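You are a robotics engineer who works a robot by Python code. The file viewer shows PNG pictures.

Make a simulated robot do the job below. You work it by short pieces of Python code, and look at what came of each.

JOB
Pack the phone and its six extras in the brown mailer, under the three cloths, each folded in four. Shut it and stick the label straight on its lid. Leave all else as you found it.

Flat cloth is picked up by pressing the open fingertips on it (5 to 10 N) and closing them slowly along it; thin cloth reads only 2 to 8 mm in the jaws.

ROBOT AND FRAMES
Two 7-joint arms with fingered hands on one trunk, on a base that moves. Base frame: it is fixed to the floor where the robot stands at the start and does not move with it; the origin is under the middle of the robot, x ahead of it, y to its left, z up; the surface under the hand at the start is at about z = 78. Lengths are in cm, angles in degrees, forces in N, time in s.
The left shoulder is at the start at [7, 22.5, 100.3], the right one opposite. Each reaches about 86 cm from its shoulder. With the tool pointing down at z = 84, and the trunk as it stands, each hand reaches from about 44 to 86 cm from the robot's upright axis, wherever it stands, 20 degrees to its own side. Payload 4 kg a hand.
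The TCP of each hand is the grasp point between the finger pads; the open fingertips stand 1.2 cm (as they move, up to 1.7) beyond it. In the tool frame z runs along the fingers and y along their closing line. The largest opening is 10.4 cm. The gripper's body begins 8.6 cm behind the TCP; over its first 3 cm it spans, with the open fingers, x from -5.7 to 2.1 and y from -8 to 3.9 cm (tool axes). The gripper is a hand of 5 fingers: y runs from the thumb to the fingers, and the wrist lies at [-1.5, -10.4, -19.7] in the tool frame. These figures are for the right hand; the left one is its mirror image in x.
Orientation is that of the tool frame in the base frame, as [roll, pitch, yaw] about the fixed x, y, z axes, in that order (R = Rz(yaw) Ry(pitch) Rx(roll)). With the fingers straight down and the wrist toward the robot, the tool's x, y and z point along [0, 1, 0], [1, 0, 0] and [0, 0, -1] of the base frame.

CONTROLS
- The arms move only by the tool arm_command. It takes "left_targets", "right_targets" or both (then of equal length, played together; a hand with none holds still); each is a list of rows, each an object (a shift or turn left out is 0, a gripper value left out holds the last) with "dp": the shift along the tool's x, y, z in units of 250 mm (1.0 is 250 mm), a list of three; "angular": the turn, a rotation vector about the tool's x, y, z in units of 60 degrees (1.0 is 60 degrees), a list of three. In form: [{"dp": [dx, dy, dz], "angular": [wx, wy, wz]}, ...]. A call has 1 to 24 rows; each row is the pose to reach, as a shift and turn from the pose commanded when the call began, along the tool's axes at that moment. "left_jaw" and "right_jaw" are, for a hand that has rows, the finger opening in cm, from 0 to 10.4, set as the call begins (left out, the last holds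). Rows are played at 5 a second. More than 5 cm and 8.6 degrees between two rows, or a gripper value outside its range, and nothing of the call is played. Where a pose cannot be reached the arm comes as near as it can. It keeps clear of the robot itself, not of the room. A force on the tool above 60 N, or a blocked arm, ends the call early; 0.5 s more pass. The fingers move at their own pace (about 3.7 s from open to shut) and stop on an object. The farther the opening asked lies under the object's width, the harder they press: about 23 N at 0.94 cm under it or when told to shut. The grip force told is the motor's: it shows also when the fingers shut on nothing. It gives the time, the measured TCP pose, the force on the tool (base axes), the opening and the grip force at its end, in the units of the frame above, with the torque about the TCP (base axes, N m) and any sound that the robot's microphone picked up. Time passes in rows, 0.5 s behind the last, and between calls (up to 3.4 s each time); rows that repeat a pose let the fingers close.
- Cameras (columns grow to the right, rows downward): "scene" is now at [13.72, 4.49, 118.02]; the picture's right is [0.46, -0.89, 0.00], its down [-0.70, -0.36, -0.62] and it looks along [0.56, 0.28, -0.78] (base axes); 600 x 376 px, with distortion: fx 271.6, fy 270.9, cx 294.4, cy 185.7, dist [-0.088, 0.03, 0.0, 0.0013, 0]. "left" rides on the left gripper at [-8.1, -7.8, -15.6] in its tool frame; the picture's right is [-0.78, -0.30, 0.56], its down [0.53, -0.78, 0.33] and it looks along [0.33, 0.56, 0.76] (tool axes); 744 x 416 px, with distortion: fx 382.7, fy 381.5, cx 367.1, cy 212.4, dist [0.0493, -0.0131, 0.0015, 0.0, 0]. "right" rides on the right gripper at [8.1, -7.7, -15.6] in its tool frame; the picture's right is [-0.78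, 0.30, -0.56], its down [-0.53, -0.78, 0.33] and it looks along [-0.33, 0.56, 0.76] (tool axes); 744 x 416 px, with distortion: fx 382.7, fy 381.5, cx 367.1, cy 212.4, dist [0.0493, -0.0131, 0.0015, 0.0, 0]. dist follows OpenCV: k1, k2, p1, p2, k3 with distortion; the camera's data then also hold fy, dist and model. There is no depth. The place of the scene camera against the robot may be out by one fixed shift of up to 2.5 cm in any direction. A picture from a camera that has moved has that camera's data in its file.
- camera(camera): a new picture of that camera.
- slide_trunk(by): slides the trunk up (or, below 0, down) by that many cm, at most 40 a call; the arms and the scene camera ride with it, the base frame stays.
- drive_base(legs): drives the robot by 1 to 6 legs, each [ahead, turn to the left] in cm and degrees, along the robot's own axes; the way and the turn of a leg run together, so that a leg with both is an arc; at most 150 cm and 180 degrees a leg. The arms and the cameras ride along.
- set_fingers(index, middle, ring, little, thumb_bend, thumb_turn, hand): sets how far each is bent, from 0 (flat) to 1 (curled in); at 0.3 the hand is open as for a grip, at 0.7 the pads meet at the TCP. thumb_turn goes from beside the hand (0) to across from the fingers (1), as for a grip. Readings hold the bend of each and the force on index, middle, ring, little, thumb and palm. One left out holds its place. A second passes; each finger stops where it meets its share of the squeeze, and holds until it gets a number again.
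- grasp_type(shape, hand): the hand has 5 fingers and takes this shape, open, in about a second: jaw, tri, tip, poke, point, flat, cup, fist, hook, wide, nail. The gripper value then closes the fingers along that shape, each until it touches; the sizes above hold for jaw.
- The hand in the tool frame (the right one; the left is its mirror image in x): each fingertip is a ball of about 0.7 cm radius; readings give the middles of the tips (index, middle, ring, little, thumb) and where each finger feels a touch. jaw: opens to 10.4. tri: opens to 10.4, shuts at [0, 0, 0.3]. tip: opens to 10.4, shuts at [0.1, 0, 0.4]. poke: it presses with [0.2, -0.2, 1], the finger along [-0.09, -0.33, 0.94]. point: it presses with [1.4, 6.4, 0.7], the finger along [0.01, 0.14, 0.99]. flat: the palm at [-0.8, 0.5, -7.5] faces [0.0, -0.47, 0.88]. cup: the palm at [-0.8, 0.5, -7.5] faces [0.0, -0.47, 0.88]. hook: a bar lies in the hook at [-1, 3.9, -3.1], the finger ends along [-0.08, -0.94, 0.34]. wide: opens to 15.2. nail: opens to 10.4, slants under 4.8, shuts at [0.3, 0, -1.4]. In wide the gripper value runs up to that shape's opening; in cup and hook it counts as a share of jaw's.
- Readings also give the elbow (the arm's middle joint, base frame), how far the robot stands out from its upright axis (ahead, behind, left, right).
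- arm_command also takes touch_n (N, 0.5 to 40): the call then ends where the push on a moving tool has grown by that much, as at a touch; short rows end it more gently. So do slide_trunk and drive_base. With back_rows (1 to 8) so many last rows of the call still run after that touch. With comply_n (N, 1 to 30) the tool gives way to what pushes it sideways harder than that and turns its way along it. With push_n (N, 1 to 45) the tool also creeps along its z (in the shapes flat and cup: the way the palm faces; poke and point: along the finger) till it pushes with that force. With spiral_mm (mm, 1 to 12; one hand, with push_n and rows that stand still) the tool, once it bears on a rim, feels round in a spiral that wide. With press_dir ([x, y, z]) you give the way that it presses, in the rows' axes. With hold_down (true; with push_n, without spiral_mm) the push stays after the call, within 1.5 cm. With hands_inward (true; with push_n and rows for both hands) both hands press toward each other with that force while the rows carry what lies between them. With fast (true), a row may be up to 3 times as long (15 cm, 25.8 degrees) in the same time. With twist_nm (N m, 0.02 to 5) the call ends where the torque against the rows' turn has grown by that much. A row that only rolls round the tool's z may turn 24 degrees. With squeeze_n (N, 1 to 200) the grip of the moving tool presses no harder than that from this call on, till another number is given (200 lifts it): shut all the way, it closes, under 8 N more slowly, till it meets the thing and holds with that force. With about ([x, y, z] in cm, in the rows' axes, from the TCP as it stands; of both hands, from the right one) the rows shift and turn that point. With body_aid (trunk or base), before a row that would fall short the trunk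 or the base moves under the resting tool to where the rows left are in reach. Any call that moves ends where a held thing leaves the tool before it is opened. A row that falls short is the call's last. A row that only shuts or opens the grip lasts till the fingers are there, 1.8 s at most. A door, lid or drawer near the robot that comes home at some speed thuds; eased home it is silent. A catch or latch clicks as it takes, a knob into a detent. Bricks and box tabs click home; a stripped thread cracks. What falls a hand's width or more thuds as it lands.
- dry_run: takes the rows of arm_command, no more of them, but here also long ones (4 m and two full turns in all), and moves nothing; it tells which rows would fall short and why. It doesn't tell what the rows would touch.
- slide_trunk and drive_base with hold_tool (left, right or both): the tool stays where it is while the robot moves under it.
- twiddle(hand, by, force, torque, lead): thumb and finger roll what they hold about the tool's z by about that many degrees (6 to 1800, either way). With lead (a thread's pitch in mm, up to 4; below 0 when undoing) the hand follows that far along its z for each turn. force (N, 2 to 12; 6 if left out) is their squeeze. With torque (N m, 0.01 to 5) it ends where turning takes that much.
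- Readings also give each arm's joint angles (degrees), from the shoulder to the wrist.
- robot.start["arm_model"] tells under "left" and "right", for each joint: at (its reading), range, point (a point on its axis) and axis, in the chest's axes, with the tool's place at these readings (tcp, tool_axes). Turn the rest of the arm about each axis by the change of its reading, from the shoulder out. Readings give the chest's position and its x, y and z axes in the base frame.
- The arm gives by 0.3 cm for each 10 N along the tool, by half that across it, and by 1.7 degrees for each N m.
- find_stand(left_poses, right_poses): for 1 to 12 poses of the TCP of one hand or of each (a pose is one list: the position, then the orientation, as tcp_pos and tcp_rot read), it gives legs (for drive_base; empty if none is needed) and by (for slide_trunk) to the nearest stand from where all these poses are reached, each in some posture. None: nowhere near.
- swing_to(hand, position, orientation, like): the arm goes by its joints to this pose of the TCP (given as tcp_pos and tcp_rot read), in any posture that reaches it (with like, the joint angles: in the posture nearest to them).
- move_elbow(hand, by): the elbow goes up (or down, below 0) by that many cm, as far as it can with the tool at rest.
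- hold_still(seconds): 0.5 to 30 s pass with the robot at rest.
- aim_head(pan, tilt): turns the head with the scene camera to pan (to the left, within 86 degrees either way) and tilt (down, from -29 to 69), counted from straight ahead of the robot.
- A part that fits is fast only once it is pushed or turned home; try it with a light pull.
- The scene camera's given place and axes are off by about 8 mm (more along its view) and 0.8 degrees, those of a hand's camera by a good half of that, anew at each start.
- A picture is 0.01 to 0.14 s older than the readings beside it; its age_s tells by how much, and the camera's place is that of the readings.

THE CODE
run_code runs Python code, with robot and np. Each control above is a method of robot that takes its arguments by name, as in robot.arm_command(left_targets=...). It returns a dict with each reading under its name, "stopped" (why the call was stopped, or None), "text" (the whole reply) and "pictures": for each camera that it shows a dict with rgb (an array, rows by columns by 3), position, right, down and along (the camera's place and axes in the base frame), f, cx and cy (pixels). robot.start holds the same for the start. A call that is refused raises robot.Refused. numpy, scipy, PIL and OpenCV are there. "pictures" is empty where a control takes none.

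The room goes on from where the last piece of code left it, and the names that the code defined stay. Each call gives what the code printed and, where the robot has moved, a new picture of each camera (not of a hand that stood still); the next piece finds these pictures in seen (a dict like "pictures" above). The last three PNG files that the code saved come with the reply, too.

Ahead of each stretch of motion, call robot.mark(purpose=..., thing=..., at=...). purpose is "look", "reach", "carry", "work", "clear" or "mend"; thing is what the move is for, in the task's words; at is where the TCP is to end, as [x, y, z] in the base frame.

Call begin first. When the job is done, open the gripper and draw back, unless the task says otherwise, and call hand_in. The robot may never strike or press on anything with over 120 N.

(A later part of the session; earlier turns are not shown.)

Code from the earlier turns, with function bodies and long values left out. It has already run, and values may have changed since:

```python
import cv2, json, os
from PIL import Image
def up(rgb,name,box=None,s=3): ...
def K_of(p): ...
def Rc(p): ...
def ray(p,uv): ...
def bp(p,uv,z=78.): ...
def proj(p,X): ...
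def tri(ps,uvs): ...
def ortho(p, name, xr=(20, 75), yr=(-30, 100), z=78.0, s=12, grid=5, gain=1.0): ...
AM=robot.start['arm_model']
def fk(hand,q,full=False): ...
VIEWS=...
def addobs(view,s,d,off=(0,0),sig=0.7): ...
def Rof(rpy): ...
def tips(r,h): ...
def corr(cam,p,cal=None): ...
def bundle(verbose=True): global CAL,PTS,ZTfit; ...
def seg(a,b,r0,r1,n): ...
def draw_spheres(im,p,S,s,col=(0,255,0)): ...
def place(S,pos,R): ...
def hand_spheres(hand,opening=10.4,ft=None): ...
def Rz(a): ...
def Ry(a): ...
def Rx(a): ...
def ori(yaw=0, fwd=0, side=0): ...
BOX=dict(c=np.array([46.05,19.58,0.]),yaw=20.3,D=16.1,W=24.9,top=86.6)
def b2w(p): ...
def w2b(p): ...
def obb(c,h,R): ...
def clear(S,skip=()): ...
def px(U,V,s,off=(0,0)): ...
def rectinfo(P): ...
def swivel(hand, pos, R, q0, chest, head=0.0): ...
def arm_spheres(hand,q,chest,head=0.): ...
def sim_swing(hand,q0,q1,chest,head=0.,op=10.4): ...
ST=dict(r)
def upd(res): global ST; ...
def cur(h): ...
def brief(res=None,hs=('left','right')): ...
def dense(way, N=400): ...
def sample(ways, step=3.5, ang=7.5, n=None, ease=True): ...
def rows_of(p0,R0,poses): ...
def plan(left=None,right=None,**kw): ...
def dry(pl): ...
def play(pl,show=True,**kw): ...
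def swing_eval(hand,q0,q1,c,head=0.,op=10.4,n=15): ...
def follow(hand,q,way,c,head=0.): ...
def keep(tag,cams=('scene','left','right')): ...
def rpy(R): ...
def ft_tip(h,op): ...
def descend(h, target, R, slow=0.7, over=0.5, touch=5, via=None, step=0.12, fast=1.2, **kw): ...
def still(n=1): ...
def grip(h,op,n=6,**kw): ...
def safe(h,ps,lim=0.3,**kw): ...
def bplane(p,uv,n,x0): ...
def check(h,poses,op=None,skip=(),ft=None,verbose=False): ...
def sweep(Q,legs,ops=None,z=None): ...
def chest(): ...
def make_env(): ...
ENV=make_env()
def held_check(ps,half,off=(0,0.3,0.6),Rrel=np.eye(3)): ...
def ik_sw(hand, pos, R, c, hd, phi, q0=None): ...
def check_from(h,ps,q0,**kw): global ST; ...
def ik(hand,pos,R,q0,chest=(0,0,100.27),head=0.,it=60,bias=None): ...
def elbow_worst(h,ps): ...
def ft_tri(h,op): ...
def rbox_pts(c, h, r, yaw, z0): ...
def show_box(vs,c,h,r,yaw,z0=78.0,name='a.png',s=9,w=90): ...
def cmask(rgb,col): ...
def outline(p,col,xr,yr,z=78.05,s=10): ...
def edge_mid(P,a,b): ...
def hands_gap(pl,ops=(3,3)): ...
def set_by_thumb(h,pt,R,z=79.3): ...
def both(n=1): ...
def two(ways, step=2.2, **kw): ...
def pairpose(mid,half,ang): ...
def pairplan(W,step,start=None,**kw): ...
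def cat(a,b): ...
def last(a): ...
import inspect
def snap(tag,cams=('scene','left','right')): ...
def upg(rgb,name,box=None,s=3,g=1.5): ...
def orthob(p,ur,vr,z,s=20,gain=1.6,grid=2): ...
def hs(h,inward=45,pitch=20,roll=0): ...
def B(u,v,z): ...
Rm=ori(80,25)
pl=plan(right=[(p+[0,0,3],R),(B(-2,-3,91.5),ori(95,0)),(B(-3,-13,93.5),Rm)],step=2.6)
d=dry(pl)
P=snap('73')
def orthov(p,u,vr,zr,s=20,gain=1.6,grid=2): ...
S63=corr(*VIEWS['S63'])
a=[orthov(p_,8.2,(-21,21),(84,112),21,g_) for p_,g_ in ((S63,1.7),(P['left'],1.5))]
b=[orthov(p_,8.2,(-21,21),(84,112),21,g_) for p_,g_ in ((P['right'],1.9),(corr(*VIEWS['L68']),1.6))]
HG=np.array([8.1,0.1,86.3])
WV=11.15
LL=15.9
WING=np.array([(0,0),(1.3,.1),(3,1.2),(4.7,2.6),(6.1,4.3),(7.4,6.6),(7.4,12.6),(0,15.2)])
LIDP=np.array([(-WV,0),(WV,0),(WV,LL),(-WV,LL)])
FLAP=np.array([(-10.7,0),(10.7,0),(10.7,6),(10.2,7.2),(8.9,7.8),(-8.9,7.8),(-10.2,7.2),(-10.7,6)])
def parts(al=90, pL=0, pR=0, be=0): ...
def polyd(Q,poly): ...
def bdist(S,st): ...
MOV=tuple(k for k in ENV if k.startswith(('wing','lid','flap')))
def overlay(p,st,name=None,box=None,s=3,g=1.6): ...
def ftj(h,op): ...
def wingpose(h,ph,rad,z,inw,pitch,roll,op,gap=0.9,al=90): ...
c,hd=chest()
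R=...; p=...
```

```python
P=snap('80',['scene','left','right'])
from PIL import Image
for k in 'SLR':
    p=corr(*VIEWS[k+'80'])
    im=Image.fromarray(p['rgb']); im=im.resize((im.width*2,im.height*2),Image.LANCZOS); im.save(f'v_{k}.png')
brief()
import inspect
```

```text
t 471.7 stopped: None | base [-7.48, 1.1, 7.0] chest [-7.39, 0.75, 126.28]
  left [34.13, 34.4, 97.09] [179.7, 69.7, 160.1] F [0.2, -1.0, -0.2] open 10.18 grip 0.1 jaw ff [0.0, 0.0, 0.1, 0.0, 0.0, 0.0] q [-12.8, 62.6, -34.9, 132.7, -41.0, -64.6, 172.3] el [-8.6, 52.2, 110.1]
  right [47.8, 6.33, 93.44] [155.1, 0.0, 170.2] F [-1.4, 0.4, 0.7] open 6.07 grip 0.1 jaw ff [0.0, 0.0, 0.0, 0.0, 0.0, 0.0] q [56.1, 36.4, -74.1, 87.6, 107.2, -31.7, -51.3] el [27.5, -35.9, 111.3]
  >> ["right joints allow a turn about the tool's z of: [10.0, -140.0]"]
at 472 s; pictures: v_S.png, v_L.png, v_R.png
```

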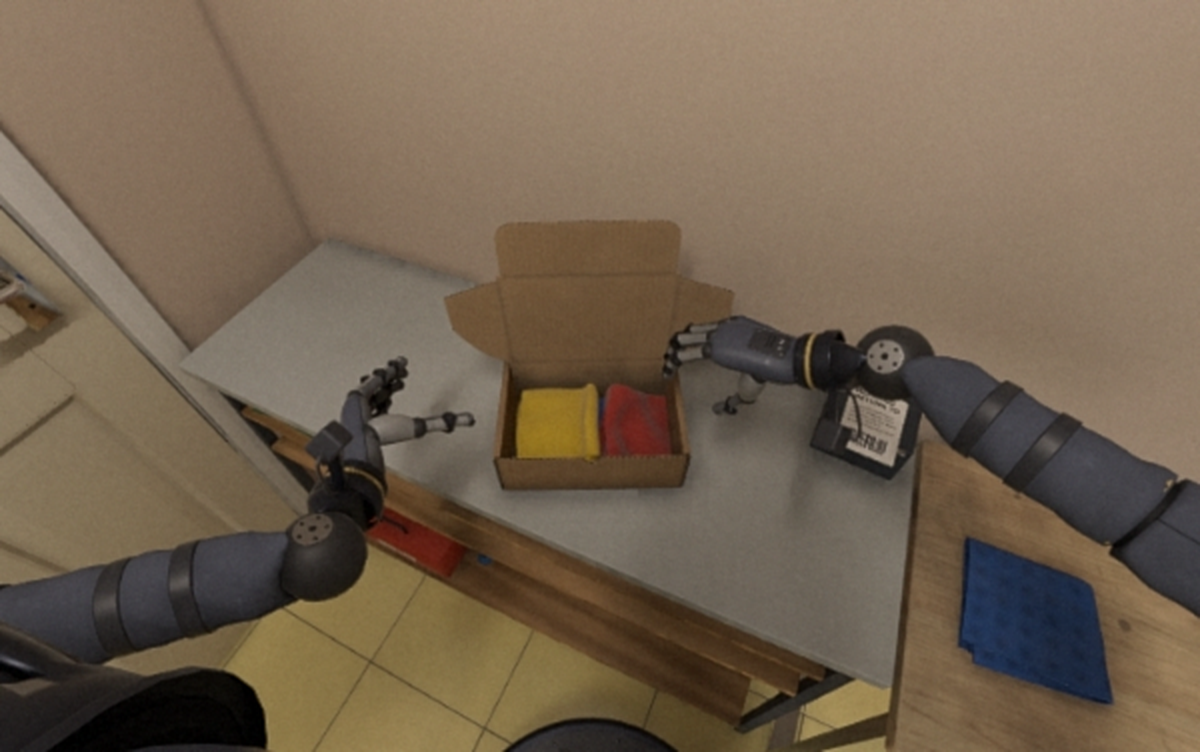

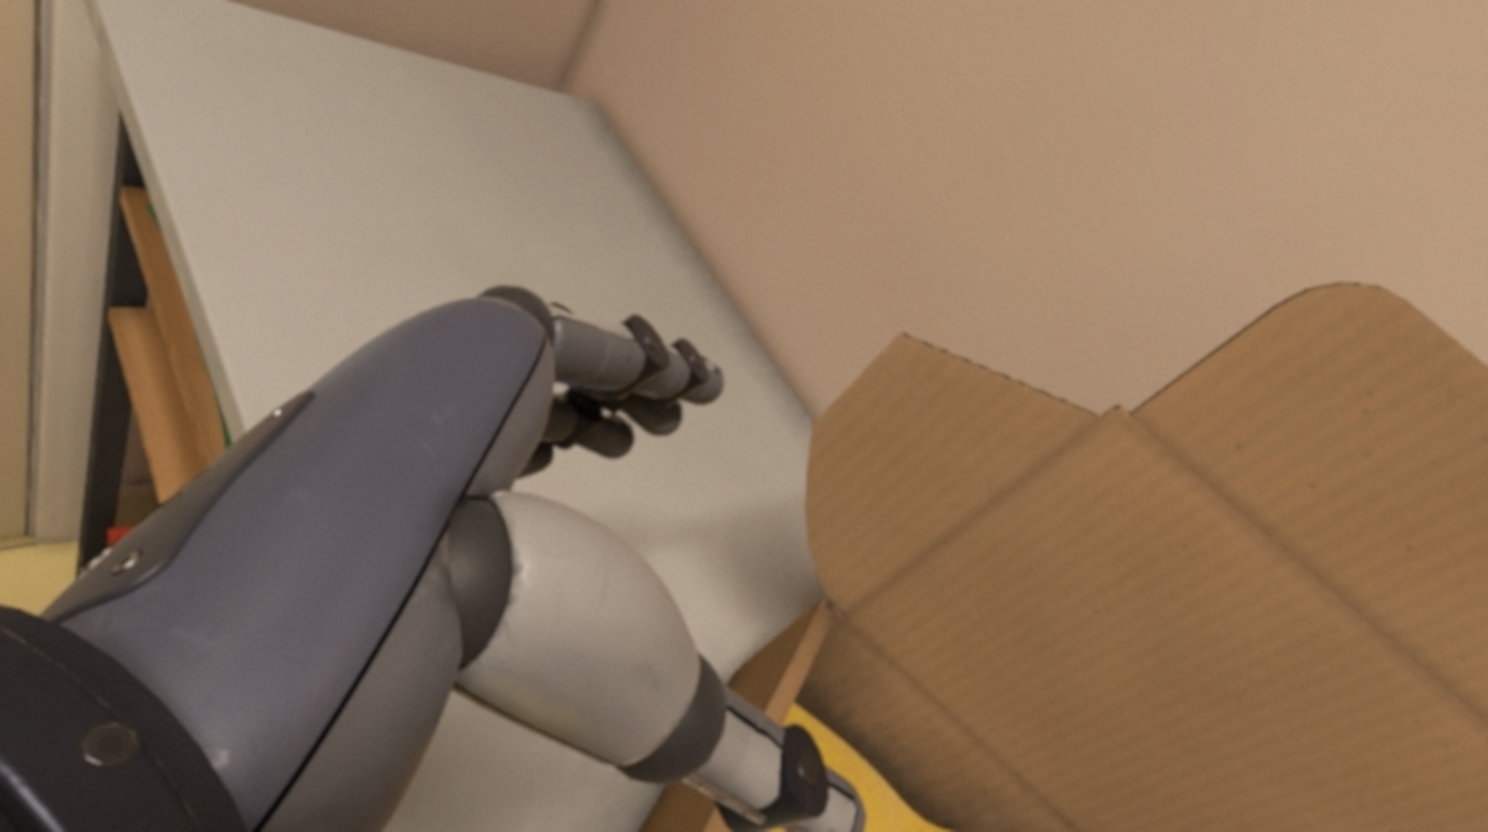

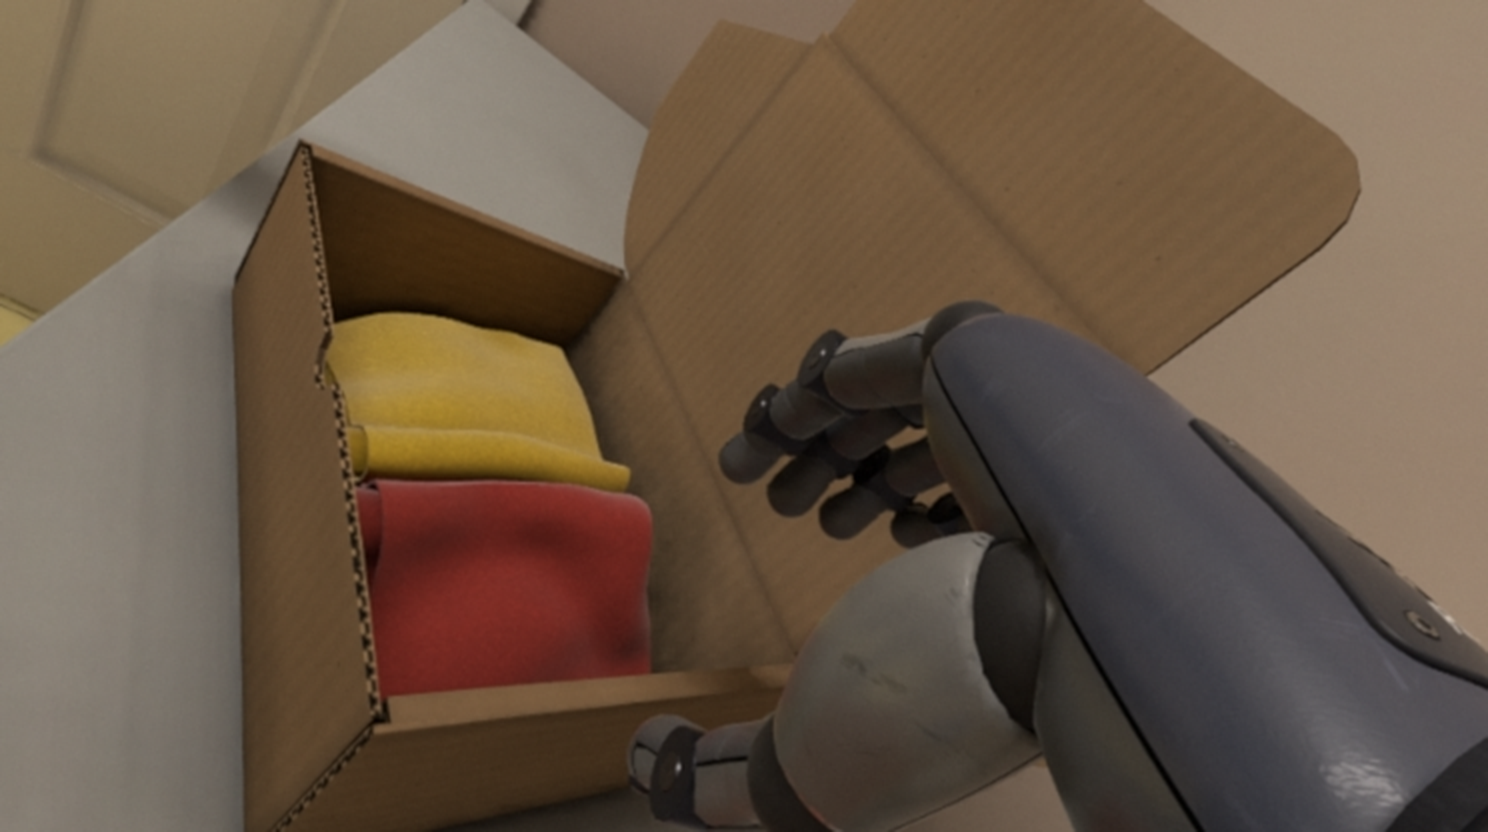

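```python
print(np.round(hand_spheres('left',7),1).tolist())
```

```text
[[1.5, -10.4, -19.7, 3.9], [1.5, -8.0, -16.5, 3.4], [1.5, -6.8, -14.9, 3.3], [1.5, -5.6, -13.3, 3.2], [-0.3, -3.3, -11.2, 1.9], [-0.4, -1.5, -10.2, 1.8], [-0.5, 0.4, -9.2, 1.7], [-0.6, 2.2, -8.2, 1.6], [1.6, -3.3, -11.2, 1.9], [1.6, -1.5, -10.2, 1.8], [1.7, 0.4, -9.2, 1.7], [1.7, 2.2, -8.2, 1.6], [3.4, -3.3, -11.2, 1.9], [3.6, -1.5, -10.2, 1.8], [3.8, 0.4, -9.2, 1.7], [4.0, 2.2, -8.2, 1.6], [-1.2, 2.5, -7.8, 1.0], [-1.1, 3.3, -6.5, 1.0], [-1.0, 4.0, -5.2, 1.0], [-0.9, 4.8, -3.8, 0.9], [-0.8, 4.6, -2.7, 0.8], [-0.8, 4.5, -1.6, 0.8], [-0.7, 4.3, -0.4, 0.8], [-0.6, 4.2, 0.7, 0.7], [0.9, 2.5, -7.8, 1.0], [0.9, 3.3, -6.5, 1.0], [1.0, 4.1, -5.2, 1.0], [1.0, 4.9, -3.8, 0.9], [1.0, 4.7, -2.7, 0.8], [1.0, 4.6, -1.5, 0.8], [1.1, 4.4, -0.4, 0.8], [1.1, 4.2, 0.8, 0.7], [2.9, 2.5, -7.8, 1.0], [2.9, 3.3, -6.6, 1.0], [2.9, 4.1, -5.3, 1.0], [2.8, 4.9, -4.1, 0.9], [2.8, 4.8, -3.0, 0.8], [2.8, 4.6, -1.9, 0.8], [2.8, 4.5, -0.8, 0.8], [2.8, 4.3, 0.4, 0.7], [4.8, 2.5, -7.8, 1.0], [4.7, 3.2, -6.8, 1.0], [4.6, 4.0, -5.9, 1.0], [4.5, 4.7, -4.9, 0.9], [4.5, 4.6, -4.0, 0.8], [4.4, 4.4, -3.1, 0.8], [4.3, 4.3, -2.2, 0.8], [4.3, 4.2, -1.3, 0.7], [-0.8, -2.0, -9.3, 1.7], [-0.7, -2.6, -7.7, 1.5], [-0.5, -3.2, -6.1, 1.4], [-0.4, -3.9, -4.5, 1.2], [-0.3, -4.0, -3.2, 1.0], [-0.2, -4.1, -2.0, 0.9], [-0.1, -4.2, -0.7, 0.8], [-0.0, -4.3, 0.6, 0.7], [-8.4, -8.3, -16.4, 2.0], [-8.8, -8.8, -17.1, 0.7], [-6.2, -8.5, -16.8, 0.7], [-3.6, -8.1, -16.4, 0.7], [-1.1, -7.8, -16.1, 0.7], [1.5, -7.4, -15.7, 0.7]]
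at 472 s; pictures: none, as the robot has not moved
```

```python
def wp(h,ph,rad,inw,gap,z=95,pitch=20,roll=0,op=7,al=90): return wingpose(h,ph,rad,z,inw,pitch,roll,op,gap,al)
A=wp('left',0,9.5,55,1.4);A2=wp('left',0,6,55,1.4)
for nm,p in (('cur',cur('left')),('A',A),('A2',A2),('30',wp('left',30,5.8,48,.9)),('60',wp('left',60,5.3,36,.9)),('92',wp('left',92,4.6,22,.9))):
    print(nm,p[0].round(1),w2b(p[0]).round(1),'tips',w2b(place(np.c_[ftj('left',7),np.zeros(5)],*p)[:,:3]).round(1).tolist())
pre=wp('left',25,11.5,50,1.4,z=95.5)
pl=plan(left=[pre,A,A2],step=3.0,ang=6)
for i,(p,R) in enumerate(pl['left']):
    S=place(hand_spheres('left',8.5 if i<4 else 7),p,R);print(i,w2b(p).round(1),bdist(S,(90,0,0,0)))
check('left',pl['left'],op=7,skip=MOV);dry(pl)
```

```text
cur [34.1 34.4 97.1] [-6.  18.  97.1] tips [[-2.8, 20.8, 97.5], [-3.2, 21.2, 95.9], [-3.9, 21.9, 94.5], [-5.6, 23.1, 93.6], [-8.5, 14.5, 97.0]]
A [45.2 38.9 96.2] [ 6.  18.4 96.2] tips [[9.8, 20.3, 96.6], [9.5, 20.7, 95.0], [9.0, 21.6, 93.6], [7.7, 23.2, 92.7], [2.7, 15.7, 96.1]]
A2 [46.4 35.7 96.2] [ 6.  14.9 96.2] tips [[9.8, 16.8, 96.6], [9.5, 17.2, 95.0], [9.0, 18.1, 93.6], [7.7, 19.7, 92.7], [2.7, 12.2, 96.1]]
30 [43.8 33.7 96.2] [ 2.8 14.  96.2] tips [[6.3, 16.3, 96.6], [6.0, 16.7, 95.0], [5.4, 17.5, 93.6], [3.9, 18.9, 92.7], [-0.2, 10.9, 96.1]]
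60 [43.4 30.7 96.2] [ 1.4 11.3 96.2] tips [[4.4, 14.4, 96.6], [4.0, 14.7, 95.0], [3.3, 15.3, 93.6], [1.5, 16.4, 92.7], [-0.9, 7.7, 96.1]]
92 [44.9 27.9 96.2] [ 1.8  8.1 96.2] tips [[4.0, 11.8, 96.6], [3.5, 12.0, 95.0], [2.6, 12.4, 93.6], [0.6, 13.1, 92.7], [0.5, 4.0, 96.1]]
0 [-4.7 18.6 97.1] {'lid': (12.99, 23), 'wL': (8.65, 23), 'wR': (29.27, 55), 'flap': (14.12, 23)}
1 [-2.1 19.5 96.9] {'lid': (11.9, 23), 'wL': (6.37, 23), 'wR': (29.06, 55), 'flap': (13.18, 23)}
2 [ 0.6 19.7 96.7] {'lid': (10.75, 23), 'wL': (4.11, 23), 'wR': (28.44, 55), 'flap': (12.21, 23)}
3 [ 3.3 19.2 96.5] {'lid': (8.8, 55), 'wL': (2.14, 23), 'wR': (27.29, 55), 'flap': (10.64, 55)}
4 [ 6.  18.4 96.2] {'lid': (6.0, 55), 'wL': (1.47, 23), 'wR': (26.25, 55), 'flap': (8.6, 55)}
5 [ 6.2 15.8 96.2] {'lid': (4.48, 55), 'wL': (0.4, 21), 'wR': (23.66, 55), 'flap': (7.43, 55)}
6 [ 6.  14.9 96.2] {'lid': (4.5, 55), 'wL': (-0.27, 38), 'wR': (22.79, 55), 'flap': (7.39, 55)}
left 7 rows; hand (8.26, 'sideL', 39, 6) arm (13.07, 'sideL', 16, 6) ikerr 0.01 q [  7.  57. -34. 110. -25. -33. 159.] elbow [ -3.  51. 108.]
dry: every row is in reach
left fingertips at the last pose, as now bent (base frame): [[50.2, 40.2, 96.7], [49.8, 40.5, 95.1], [49.0, 41.0, 93.6], [47.0, 42.2, 92.9], [43.1, 30.6, 96.2]]
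at 472 s; pictures: scene
```

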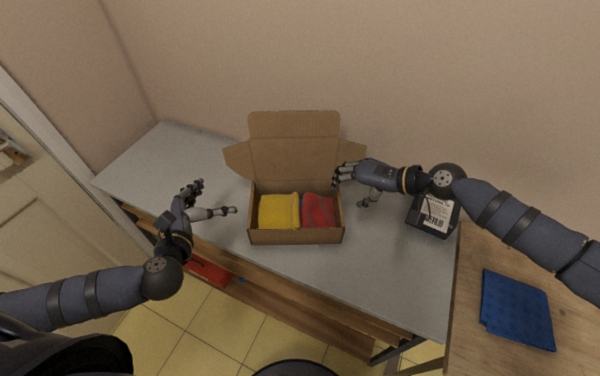

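```python
robot.mark(purpose='reach',thing="the mailer's left wing",at=A2[0].round(1).tolist())
pl=plan(left=[pre,A,wp('left',0,7.0,55,1.45)],step=3.0,ang=6)
play(pl,left_jaw=7,show=False)
W45=wp('left',45,5.6,42,.9)
robot.mark(purpose='work',thing="fold the mailer's left wing in",at=W45[0].round(1).tolist())
pl=plan(left=[wp('left',8,6.1,54,1.1),wp('left',25,5.8,49,.9),W45],step=1.0,ang=4)
play(pl)
P=snap('81',['scene','left','right'])
overlay(P['scene'],(90,45,0,0),'a.png',(190,90,400,260),4)
overlay(P['left'],(90,45,0,0),'b.png',None,2,1.2)
overlay(P['right'],(90,45,0,0),'c.png',None,2,1.3);
```

```text
t 475.3 stopped: None | base [-7.49, 1.1, 7.0] chest [-7.39, 0.72, 126.26]
  left [43.39, 32.25, 96.19] [178.8, 70.0, 157.2] F [0.5, 1.8, 0.7] open 7.08 grip 0.1 jaw ff [0.8, 0.1, 0.5, 0.1, 0.0, 0.1] q [-4.4, 39.0, -24.2, 119.7, -31.5, -50.8, 146.0] el [-5.8, 43.8, 100.0]
  >> ['left_touch: [[-0.82, 3.94, -2.56], -, [2.95, 4.21, -0.95], -, -]', "left joints allow a turn about the tool's z of: [200.0, -130.0]"]
at 475 s; pictures: scene, left, a.png, b.png, c.png
```

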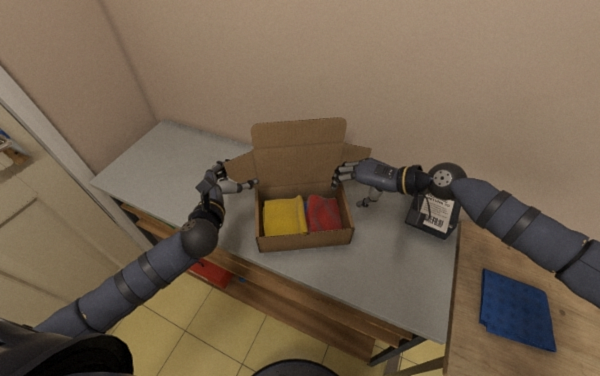

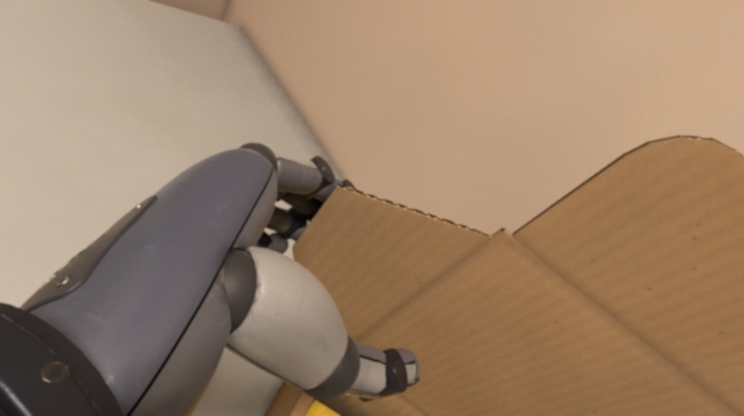

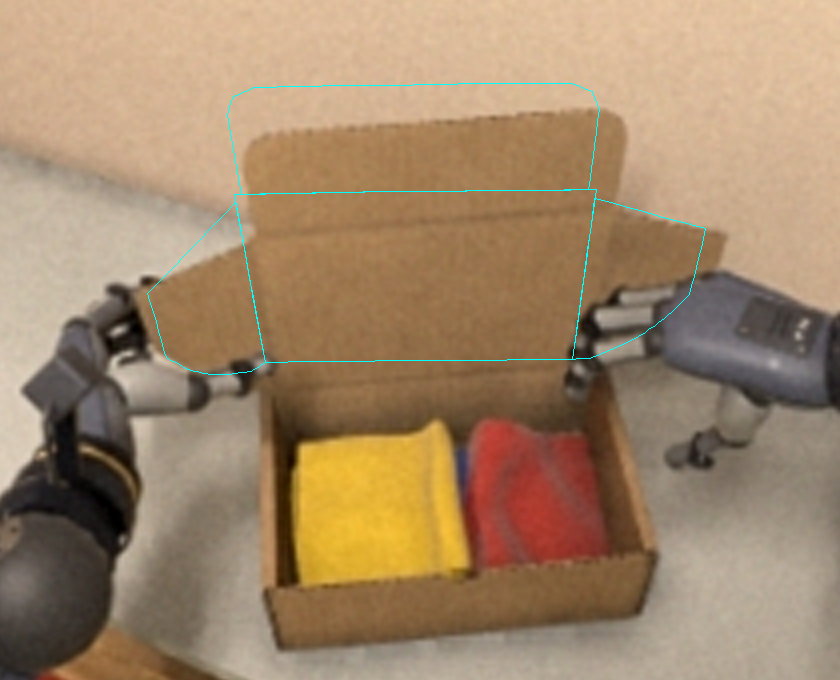

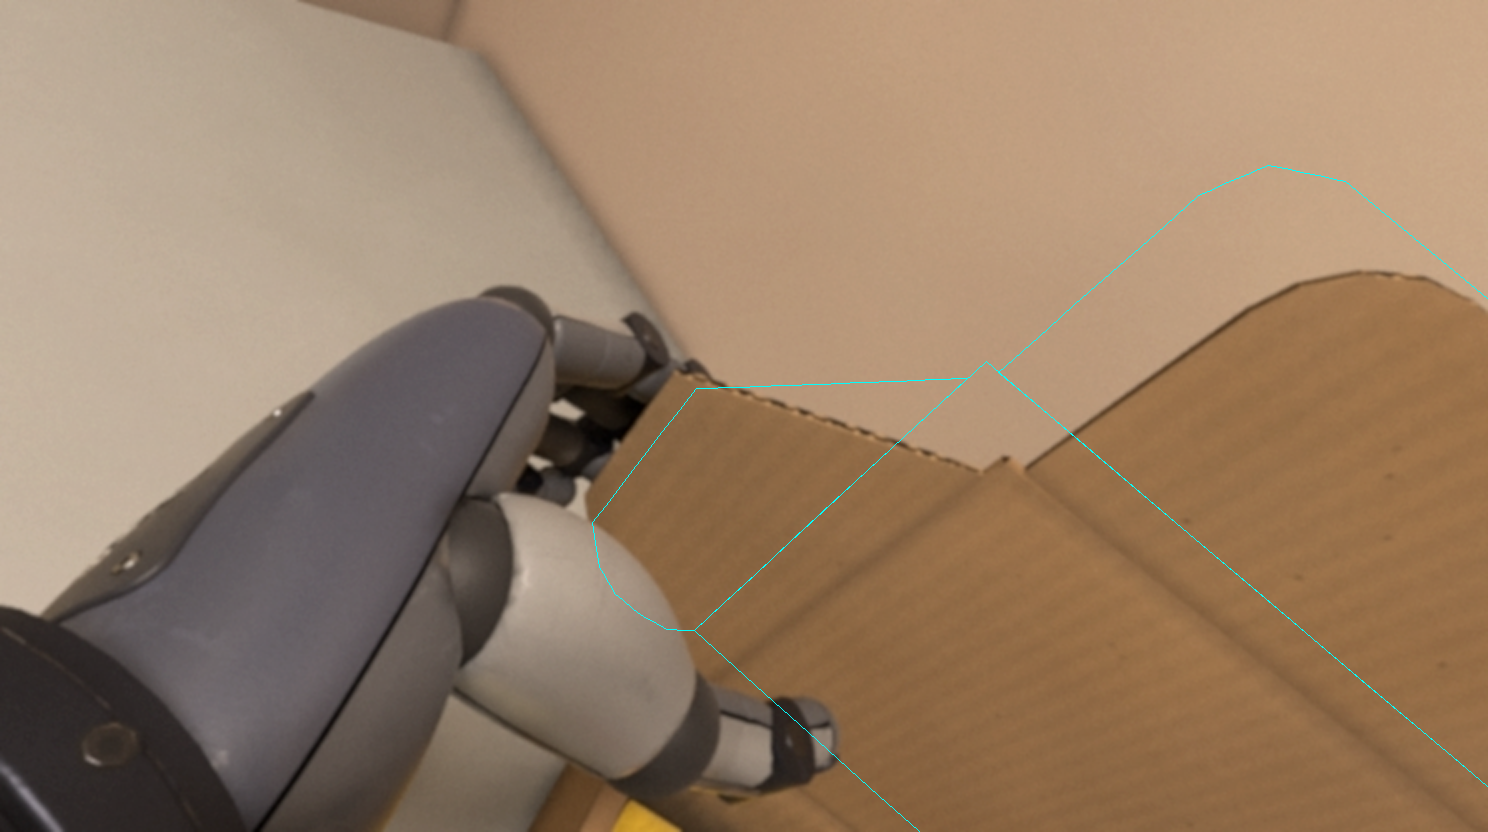

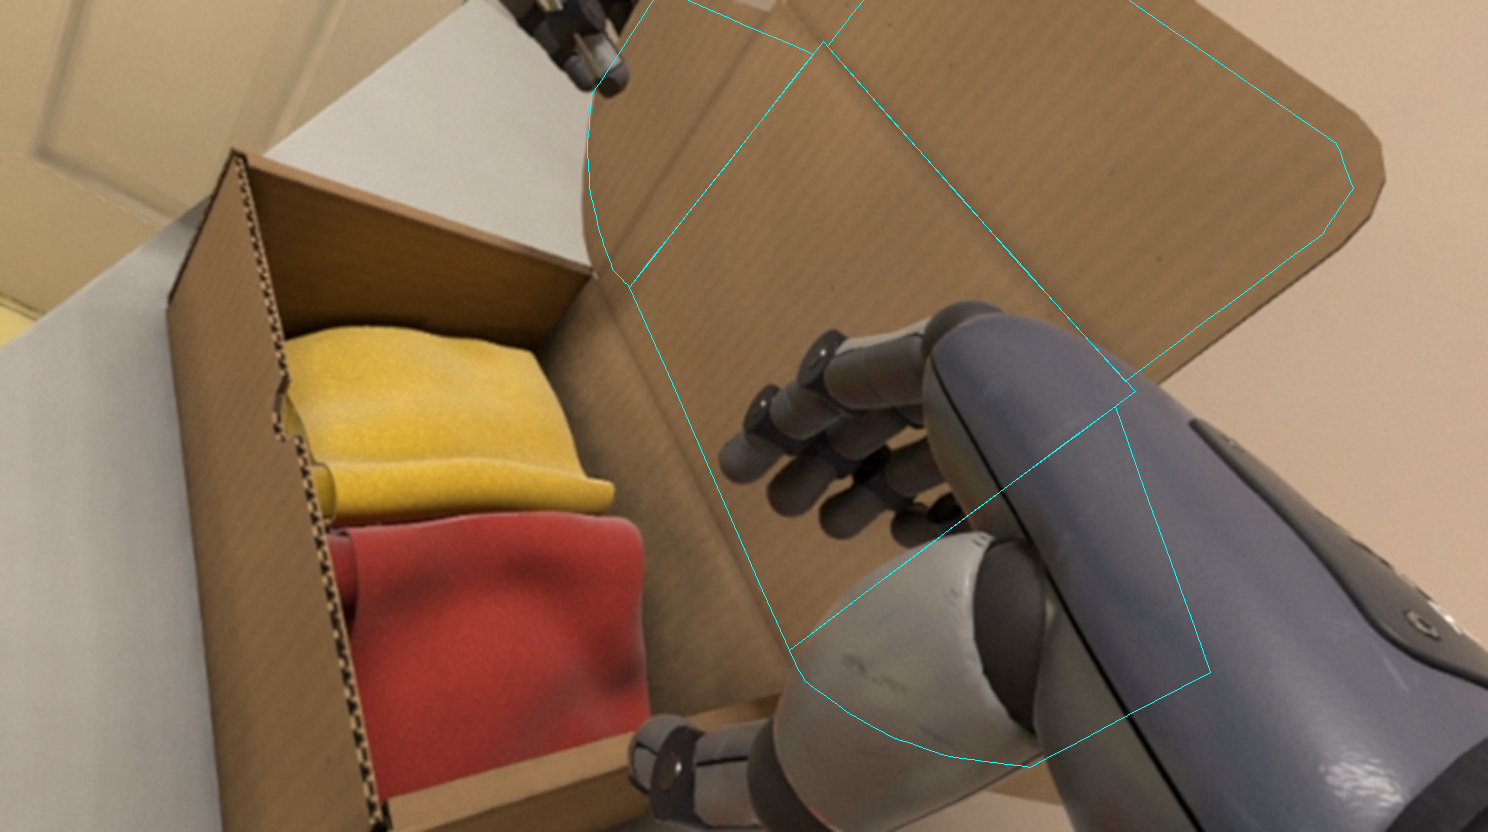

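```python
R0=corr(*VIEWS['R80']);R1=corr(*VIEWS['R81'])
a=np.array([[303,142],[378,712],[625,272]])/2-.25;b=np.array([[237,150],[378,803],[592,270]])/2-.25
Xa=np.array([bp(R0,u,86.4) for u in a]);Xb=np.array([bp(R1,u,86.4) for u in b])
print(w2b(Xa).round(2),w2b(Xb).round(2))
def rigid2(Xa,Xb):
    ca,cb=Xa[:,:2].mean(0),Xb[:,:2].mean(0);A=Xa[:,:2]-ca;Bq=Xb[:,:2]-cb
    th=np.arctan2((A[:,0]*Bq[:,1]-A[:,1]*Bq[:,0]).sum(),(A*Bq).sum());Rm=Rz(np.degrees(th))[:2,:2]
    return np.degrees(th),lambda x:(np.array(x)[:2]-ca)@Rm.T+cb
th,f=rigid2(Xa,Xb);print(th,f(BOX['c']))
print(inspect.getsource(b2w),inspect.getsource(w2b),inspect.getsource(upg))
for k in ENV: print(k,np.round(ENV[k][0],1),np.round(ENV[k][1],1)) if not k.startswith('wing') else None
```

```text
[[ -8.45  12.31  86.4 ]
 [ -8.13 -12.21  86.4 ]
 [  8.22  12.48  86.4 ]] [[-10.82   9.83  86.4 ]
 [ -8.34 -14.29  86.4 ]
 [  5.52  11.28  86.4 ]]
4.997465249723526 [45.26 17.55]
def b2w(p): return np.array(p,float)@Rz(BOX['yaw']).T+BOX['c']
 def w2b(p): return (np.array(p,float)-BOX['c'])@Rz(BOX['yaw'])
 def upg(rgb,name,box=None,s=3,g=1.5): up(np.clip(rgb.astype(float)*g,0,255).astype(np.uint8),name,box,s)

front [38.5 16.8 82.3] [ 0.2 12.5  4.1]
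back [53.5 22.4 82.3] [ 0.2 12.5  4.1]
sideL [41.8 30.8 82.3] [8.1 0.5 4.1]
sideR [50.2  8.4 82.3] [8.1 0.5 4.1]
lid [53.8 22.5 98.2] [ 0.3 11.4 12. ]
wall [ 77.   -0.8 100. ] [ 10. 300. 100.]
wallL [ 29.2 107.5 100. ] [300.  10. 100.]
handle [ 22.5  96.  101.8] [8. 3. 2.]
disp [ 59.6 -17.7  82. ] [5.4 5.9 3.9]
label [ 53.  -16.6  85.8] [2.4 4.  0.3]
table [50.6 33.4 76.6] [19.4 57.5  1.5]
at 475 s; pictures: none, as the robot has not moved
```

```python
from scipy.optimize import least_squares
from scipy.ndimage import map_coordinates, gaussian_filter
BOX0=dict(BOX)
def setbox(cx,cy,yaw):
    BOX['c']=np.array([cx,cy,0.]);BOX['yaw']=float(yaw);Rb=Rz(yaw)
    for k,c in (('front',(-7.95,0,82.3)),('back',(7.95,0,82.3)),('sideL',(0,11.95,82.3)),('sideR',(0,-11.95,82.3))):
        ENV[k]=(b2w(c),ENV[k][1],Rb)
setbox(45.26,17.55,25.4)
def kp(name,x):
    # x=(cx,cy,yaw,al,pL,pR,be) -> base-frame keypoint
    pt=parts(*x[3:7])
    if isinstance(name,tuple) and isinstance(name[0],str):
        c,e1,e2,_=pt[name[0]];q=c+name[1]*e1+name[2]*e2
    else: q=np.array(name,float)
    return Rz(x[2])@q+[x[0],x[1],0]
def fitbox(obs,x0,free=range(7)):
    free=list(free);x0=np.array(x0,float)
    def res(y):
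        x=x0.copy();x[free]=y;r=[]
        for p,name,uv in obs: r+=list(np.ravel(proj(p,kp(name,x)[None]))-uv)
        return np.array(r)
    s=least_squares(res,x0[free],loss='soft_l1',f_scale=2);x=x0.copy();x[free]=s.x
    print('fit',x.round(2),'res',res(s.x).reshape(-1,2).round(1).tolist());return x
def overlay2(p,st,name=None,box=None,s=3,g=1.4):
    im=overlay(p,st,None,None,s,g)
    for q in ([(-8.1,12.5,86.4),(-8.1,-12.5,86.4),(8.1,-12.5,86.4),(8.1,12.5,86.4)],[(-8.1,12.5,86.4),(-8.1,-12.5,86.4),(-8.1,-12.5,78),(-8.1,12.5,78)]):
        q=np.array(q,float);q=np.concatenate([np.linspace(a,b,8) for a,b in zip(q,np.roll(q,-1,0))])
        cv2.polylines(im,[((proj(p,b2w(q))+.5)*s-.5).round().astype(np.int32)],True,(0,255,0),1)
    if box is not None: im=im[box[1]*s:box[3]*s,box[0]*s:box[2]*s]
    if name: Image.fromarray(im).save(name)
    return im
Sx=lambda x,y:np.array([190+x/4,90+y/4])-.375
Hx=lambda x,y:np.array([x,y])/2-.25
obs=[(P['scene'],('lid',11.15,15.9),Sx(254,231)),(P['scene'],('wR',7.4,12.6),Sx(726,235)),(P['scene'],('wL',7.4,12.6),Sx(135,286)),
(P['left'],('lid',11.15,15.9),Hx(1008,458)),(P['left'],('wL',7.4,12.6),Hx(677,371)),(P['right'],('flap',-10.2,7.2),Hx(1384,180)),(P['right'],('lid',11.15,15.9),Hx(783,2))]
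x=fitbox(obs,[45.26,17.55,25.4,85,10,0,0],[3,4,5,6])
overlay2(P['scene'],x[3:],'a.png',(190,90,400,260),4)
overlay2(P['left'],x[3:],'b.png',None,2,1.2)
overlay2(P['right'],x[3:],'c.png',None,2,1.3);
```

```text
fit [45.26 17.55 25.4  85.16  8.13 -1.37 -3.21] res [[-2.1, 1.1], [-0.9, 0.3], [-0.3, 1.9], [-4.0, -2.4], [-4.8, -2.0], [-5.0, 0.4], [-2.0, 2.4]]
at 475 s; pictures: a.png, b.png, c.png
```

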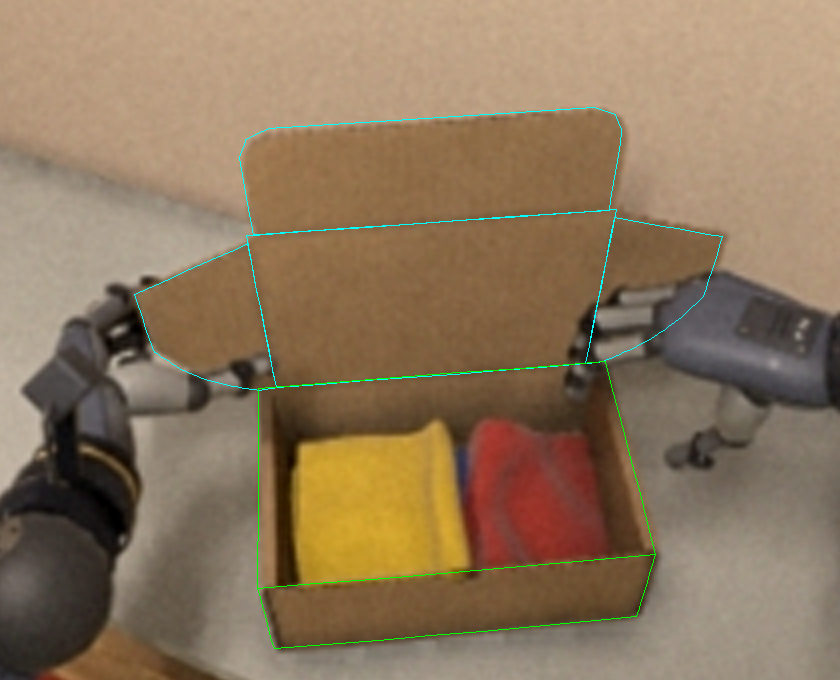

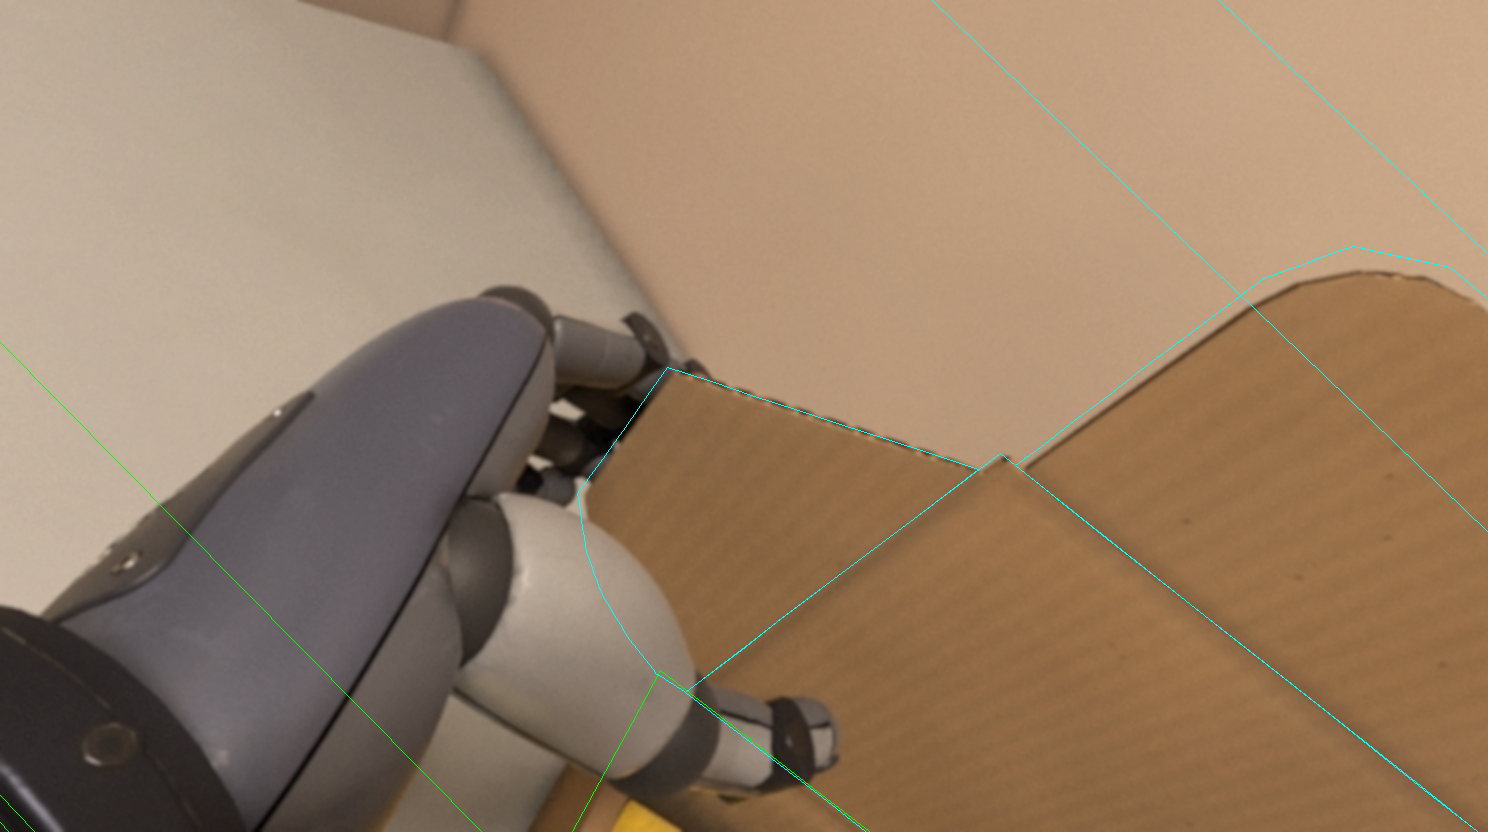

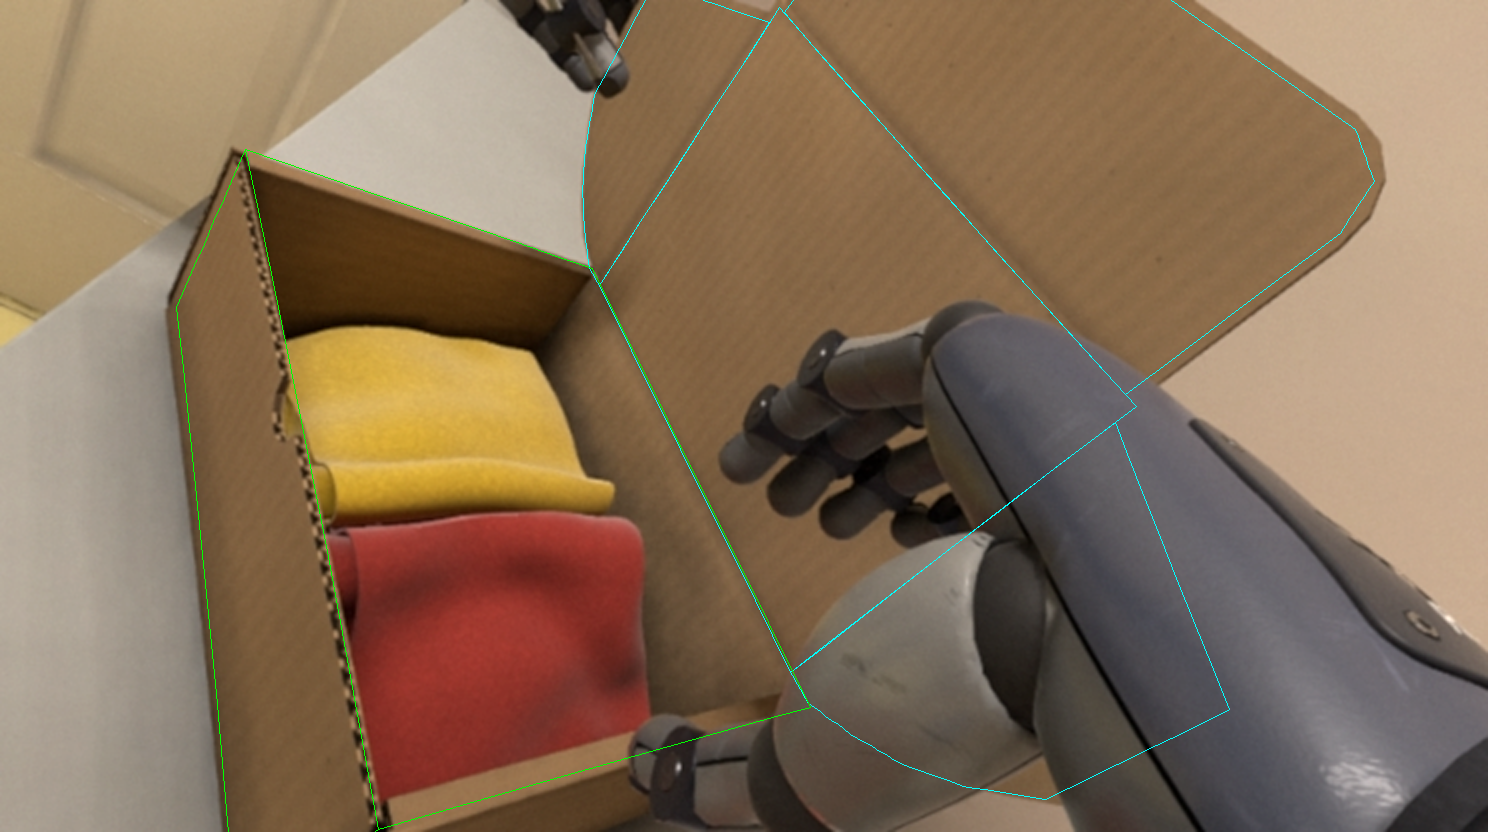

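```python
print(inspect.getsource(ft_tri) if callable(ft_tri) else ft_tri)
def withbox(b,fn):
    old=(BOX['c'][0],BOX['c'][1],BOX['yaw']);setbox(*b)
    try: return fn()
    finally: setbox(*old)
def wpinch(h,ph,inw,pitch=20,roll=0,al=90,rad=5.6,e=11.3,off=0,back=0,b=None):
    def f():
        sg=1 if h=='left' else -1;c,e1,e2,_=parts(al,ph,ph,0)['wL' if sg>0 else 'wR']
        R=hs(h,inw,pitch,roll);return b2w(c+e1*rad+e2*e+np.cross(e1,e2)*sg*off)-R[:,2]*back,R
    return withbox(b,f) if b is not None else f()
B1=(45.26,17.55,25.4);B2=(46.0,19.0,20.4)
c,hd=chest()
for pitch in (20,30):
  for h in ('left','right'):
    q=ST[h+'_joint angles']
    if h=='right':
        for p,R in plan(right=[wpinch(h,0,70,pitch,back=5,b=B1)])['right']: q,e,el=ik(h,p,R,q,c,hd)
    for ph,inw,al,t in ((0,70,88,0),(30,52,88,.3),(60,35,88,.65),(93,18,88,1),(93,18,70,1),(93,18,50,1)):
        b=np.array(B1)*(1-t)+np.array(B2)*t;p,R=wpinch(h,ph,inw,pitch,0,al,b=b);q,e,el=ik(h,p,R,q,c,hd)
        print(pitch,h,ph,al,p.round(1),q.round(),e,el.round())
print(AM['right']['range'],AM['left']['range'])
```

```text
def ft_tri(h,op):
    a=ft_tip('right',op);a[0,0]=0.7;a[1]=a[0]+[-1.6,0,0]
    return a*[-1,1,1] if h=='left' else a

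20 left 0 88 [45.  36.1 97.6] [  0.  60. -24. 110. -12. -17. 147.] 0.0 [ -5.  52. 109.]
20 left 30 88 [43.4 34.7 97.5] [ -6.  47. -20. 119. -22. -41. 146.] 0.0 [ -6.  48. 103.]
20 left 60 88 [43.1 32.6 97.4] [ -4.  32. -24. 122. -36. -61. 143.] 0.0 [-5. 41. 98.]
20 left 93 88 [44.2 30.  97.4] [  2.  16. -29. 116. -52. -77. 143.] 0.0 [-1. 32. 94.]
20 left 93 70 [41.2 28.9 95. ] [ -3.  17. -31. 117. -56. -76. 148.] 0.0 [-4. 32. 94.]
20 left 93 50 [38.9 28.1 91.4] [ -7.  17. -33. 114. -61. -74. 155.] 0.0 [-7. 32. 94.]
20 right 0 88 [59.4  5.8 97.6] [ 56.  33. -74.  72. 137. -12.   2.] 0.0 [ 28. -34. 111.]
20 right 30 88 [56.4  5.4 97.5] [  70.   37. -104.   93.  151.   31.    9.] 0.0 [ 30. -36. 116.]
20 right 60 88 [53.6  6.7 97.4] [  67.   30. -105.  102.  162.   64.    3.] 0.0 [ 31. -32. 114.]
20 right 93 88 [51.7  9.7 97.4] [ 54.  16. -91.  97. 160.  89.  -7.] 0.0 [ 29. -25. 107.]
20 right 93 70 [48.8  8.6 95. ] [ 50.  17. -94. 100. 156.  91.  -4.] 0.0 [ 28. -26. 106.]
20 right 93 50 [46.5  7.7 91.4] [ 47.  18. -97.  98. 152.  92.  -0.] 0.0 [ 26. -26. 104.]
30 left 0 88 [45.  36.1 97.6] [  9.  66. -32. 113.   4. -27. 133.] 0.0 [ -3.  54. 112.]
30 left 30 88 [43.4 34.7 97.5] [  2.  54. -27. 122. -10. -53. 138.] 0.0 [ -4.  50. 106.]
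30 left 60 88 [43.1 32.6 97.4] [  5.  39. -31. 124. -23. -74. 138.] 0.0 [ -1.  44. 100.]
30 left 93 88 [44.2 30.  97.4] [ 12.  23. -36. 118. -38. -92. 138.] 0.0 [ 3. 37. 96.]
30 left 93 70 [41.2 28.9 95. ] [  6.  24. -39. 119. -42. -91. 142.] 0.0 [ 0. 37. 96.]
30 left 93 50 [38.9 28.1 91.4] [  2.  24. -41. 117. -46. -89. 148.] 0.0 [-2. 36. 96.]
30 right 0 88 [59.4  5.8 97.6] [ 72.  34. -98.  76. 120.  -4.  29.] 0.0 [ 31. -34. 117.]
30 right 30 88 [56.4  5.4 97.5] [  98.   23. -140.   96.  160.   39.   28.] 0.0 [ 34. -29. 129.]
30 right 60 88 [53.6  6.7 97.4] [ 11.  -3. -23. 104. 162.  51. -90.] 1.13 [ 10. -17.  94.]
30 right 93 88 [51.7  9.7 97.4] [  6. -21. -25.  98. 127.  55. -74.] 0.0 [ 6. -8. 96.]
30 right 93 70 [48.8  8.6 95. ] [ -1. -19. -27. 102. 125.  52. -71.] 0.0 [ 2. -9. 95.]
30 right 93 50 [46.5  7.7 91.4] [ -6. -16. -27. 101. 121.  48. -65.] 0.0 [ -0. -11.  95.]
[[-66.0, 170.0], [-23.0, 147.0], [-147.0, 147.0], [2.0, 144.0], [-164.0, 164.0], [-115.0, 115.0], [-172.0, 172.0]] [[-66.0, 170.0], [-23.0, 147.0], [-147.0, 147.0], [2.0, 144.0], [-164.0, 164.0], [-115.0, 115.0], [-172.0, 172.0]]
at 475 s; pictures: none, as the robot has not moved
```

```python
ql=np.array([0,60,-24,110,-12,-17,147.])
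Pl,Tl=fk('left',ql);M=np.diag([1,-1,1.])
import itertools
for sgn in itertools.product([1,-1],repeat=3):
    q=ql*np.r_[1,1,1,1,sgn];Pr,Tr=fk('right',q)
    print(sgn,np.linalg.norm(Pr-M@Pl).round(1),np.abs(Tr-M@Tl@np.diag([-1,1,1.])).max().round(2))
```

```text
(1, 1, 1) 0.0 0.0
(1, 1, -1) 4.2 1.01
(1, -1, 1) 13.0 0.48
(1, -1, -1) 12.0 0.86
(-1, 1, 1) 1.2 0.38
(-1, 1, -1) 3.1 1.17
(-1, -1, 1) 13.1 0.56
(-1, -1, -1) 11.7 1.02
at 475 s; pictures: none, as the robot has not moved
```

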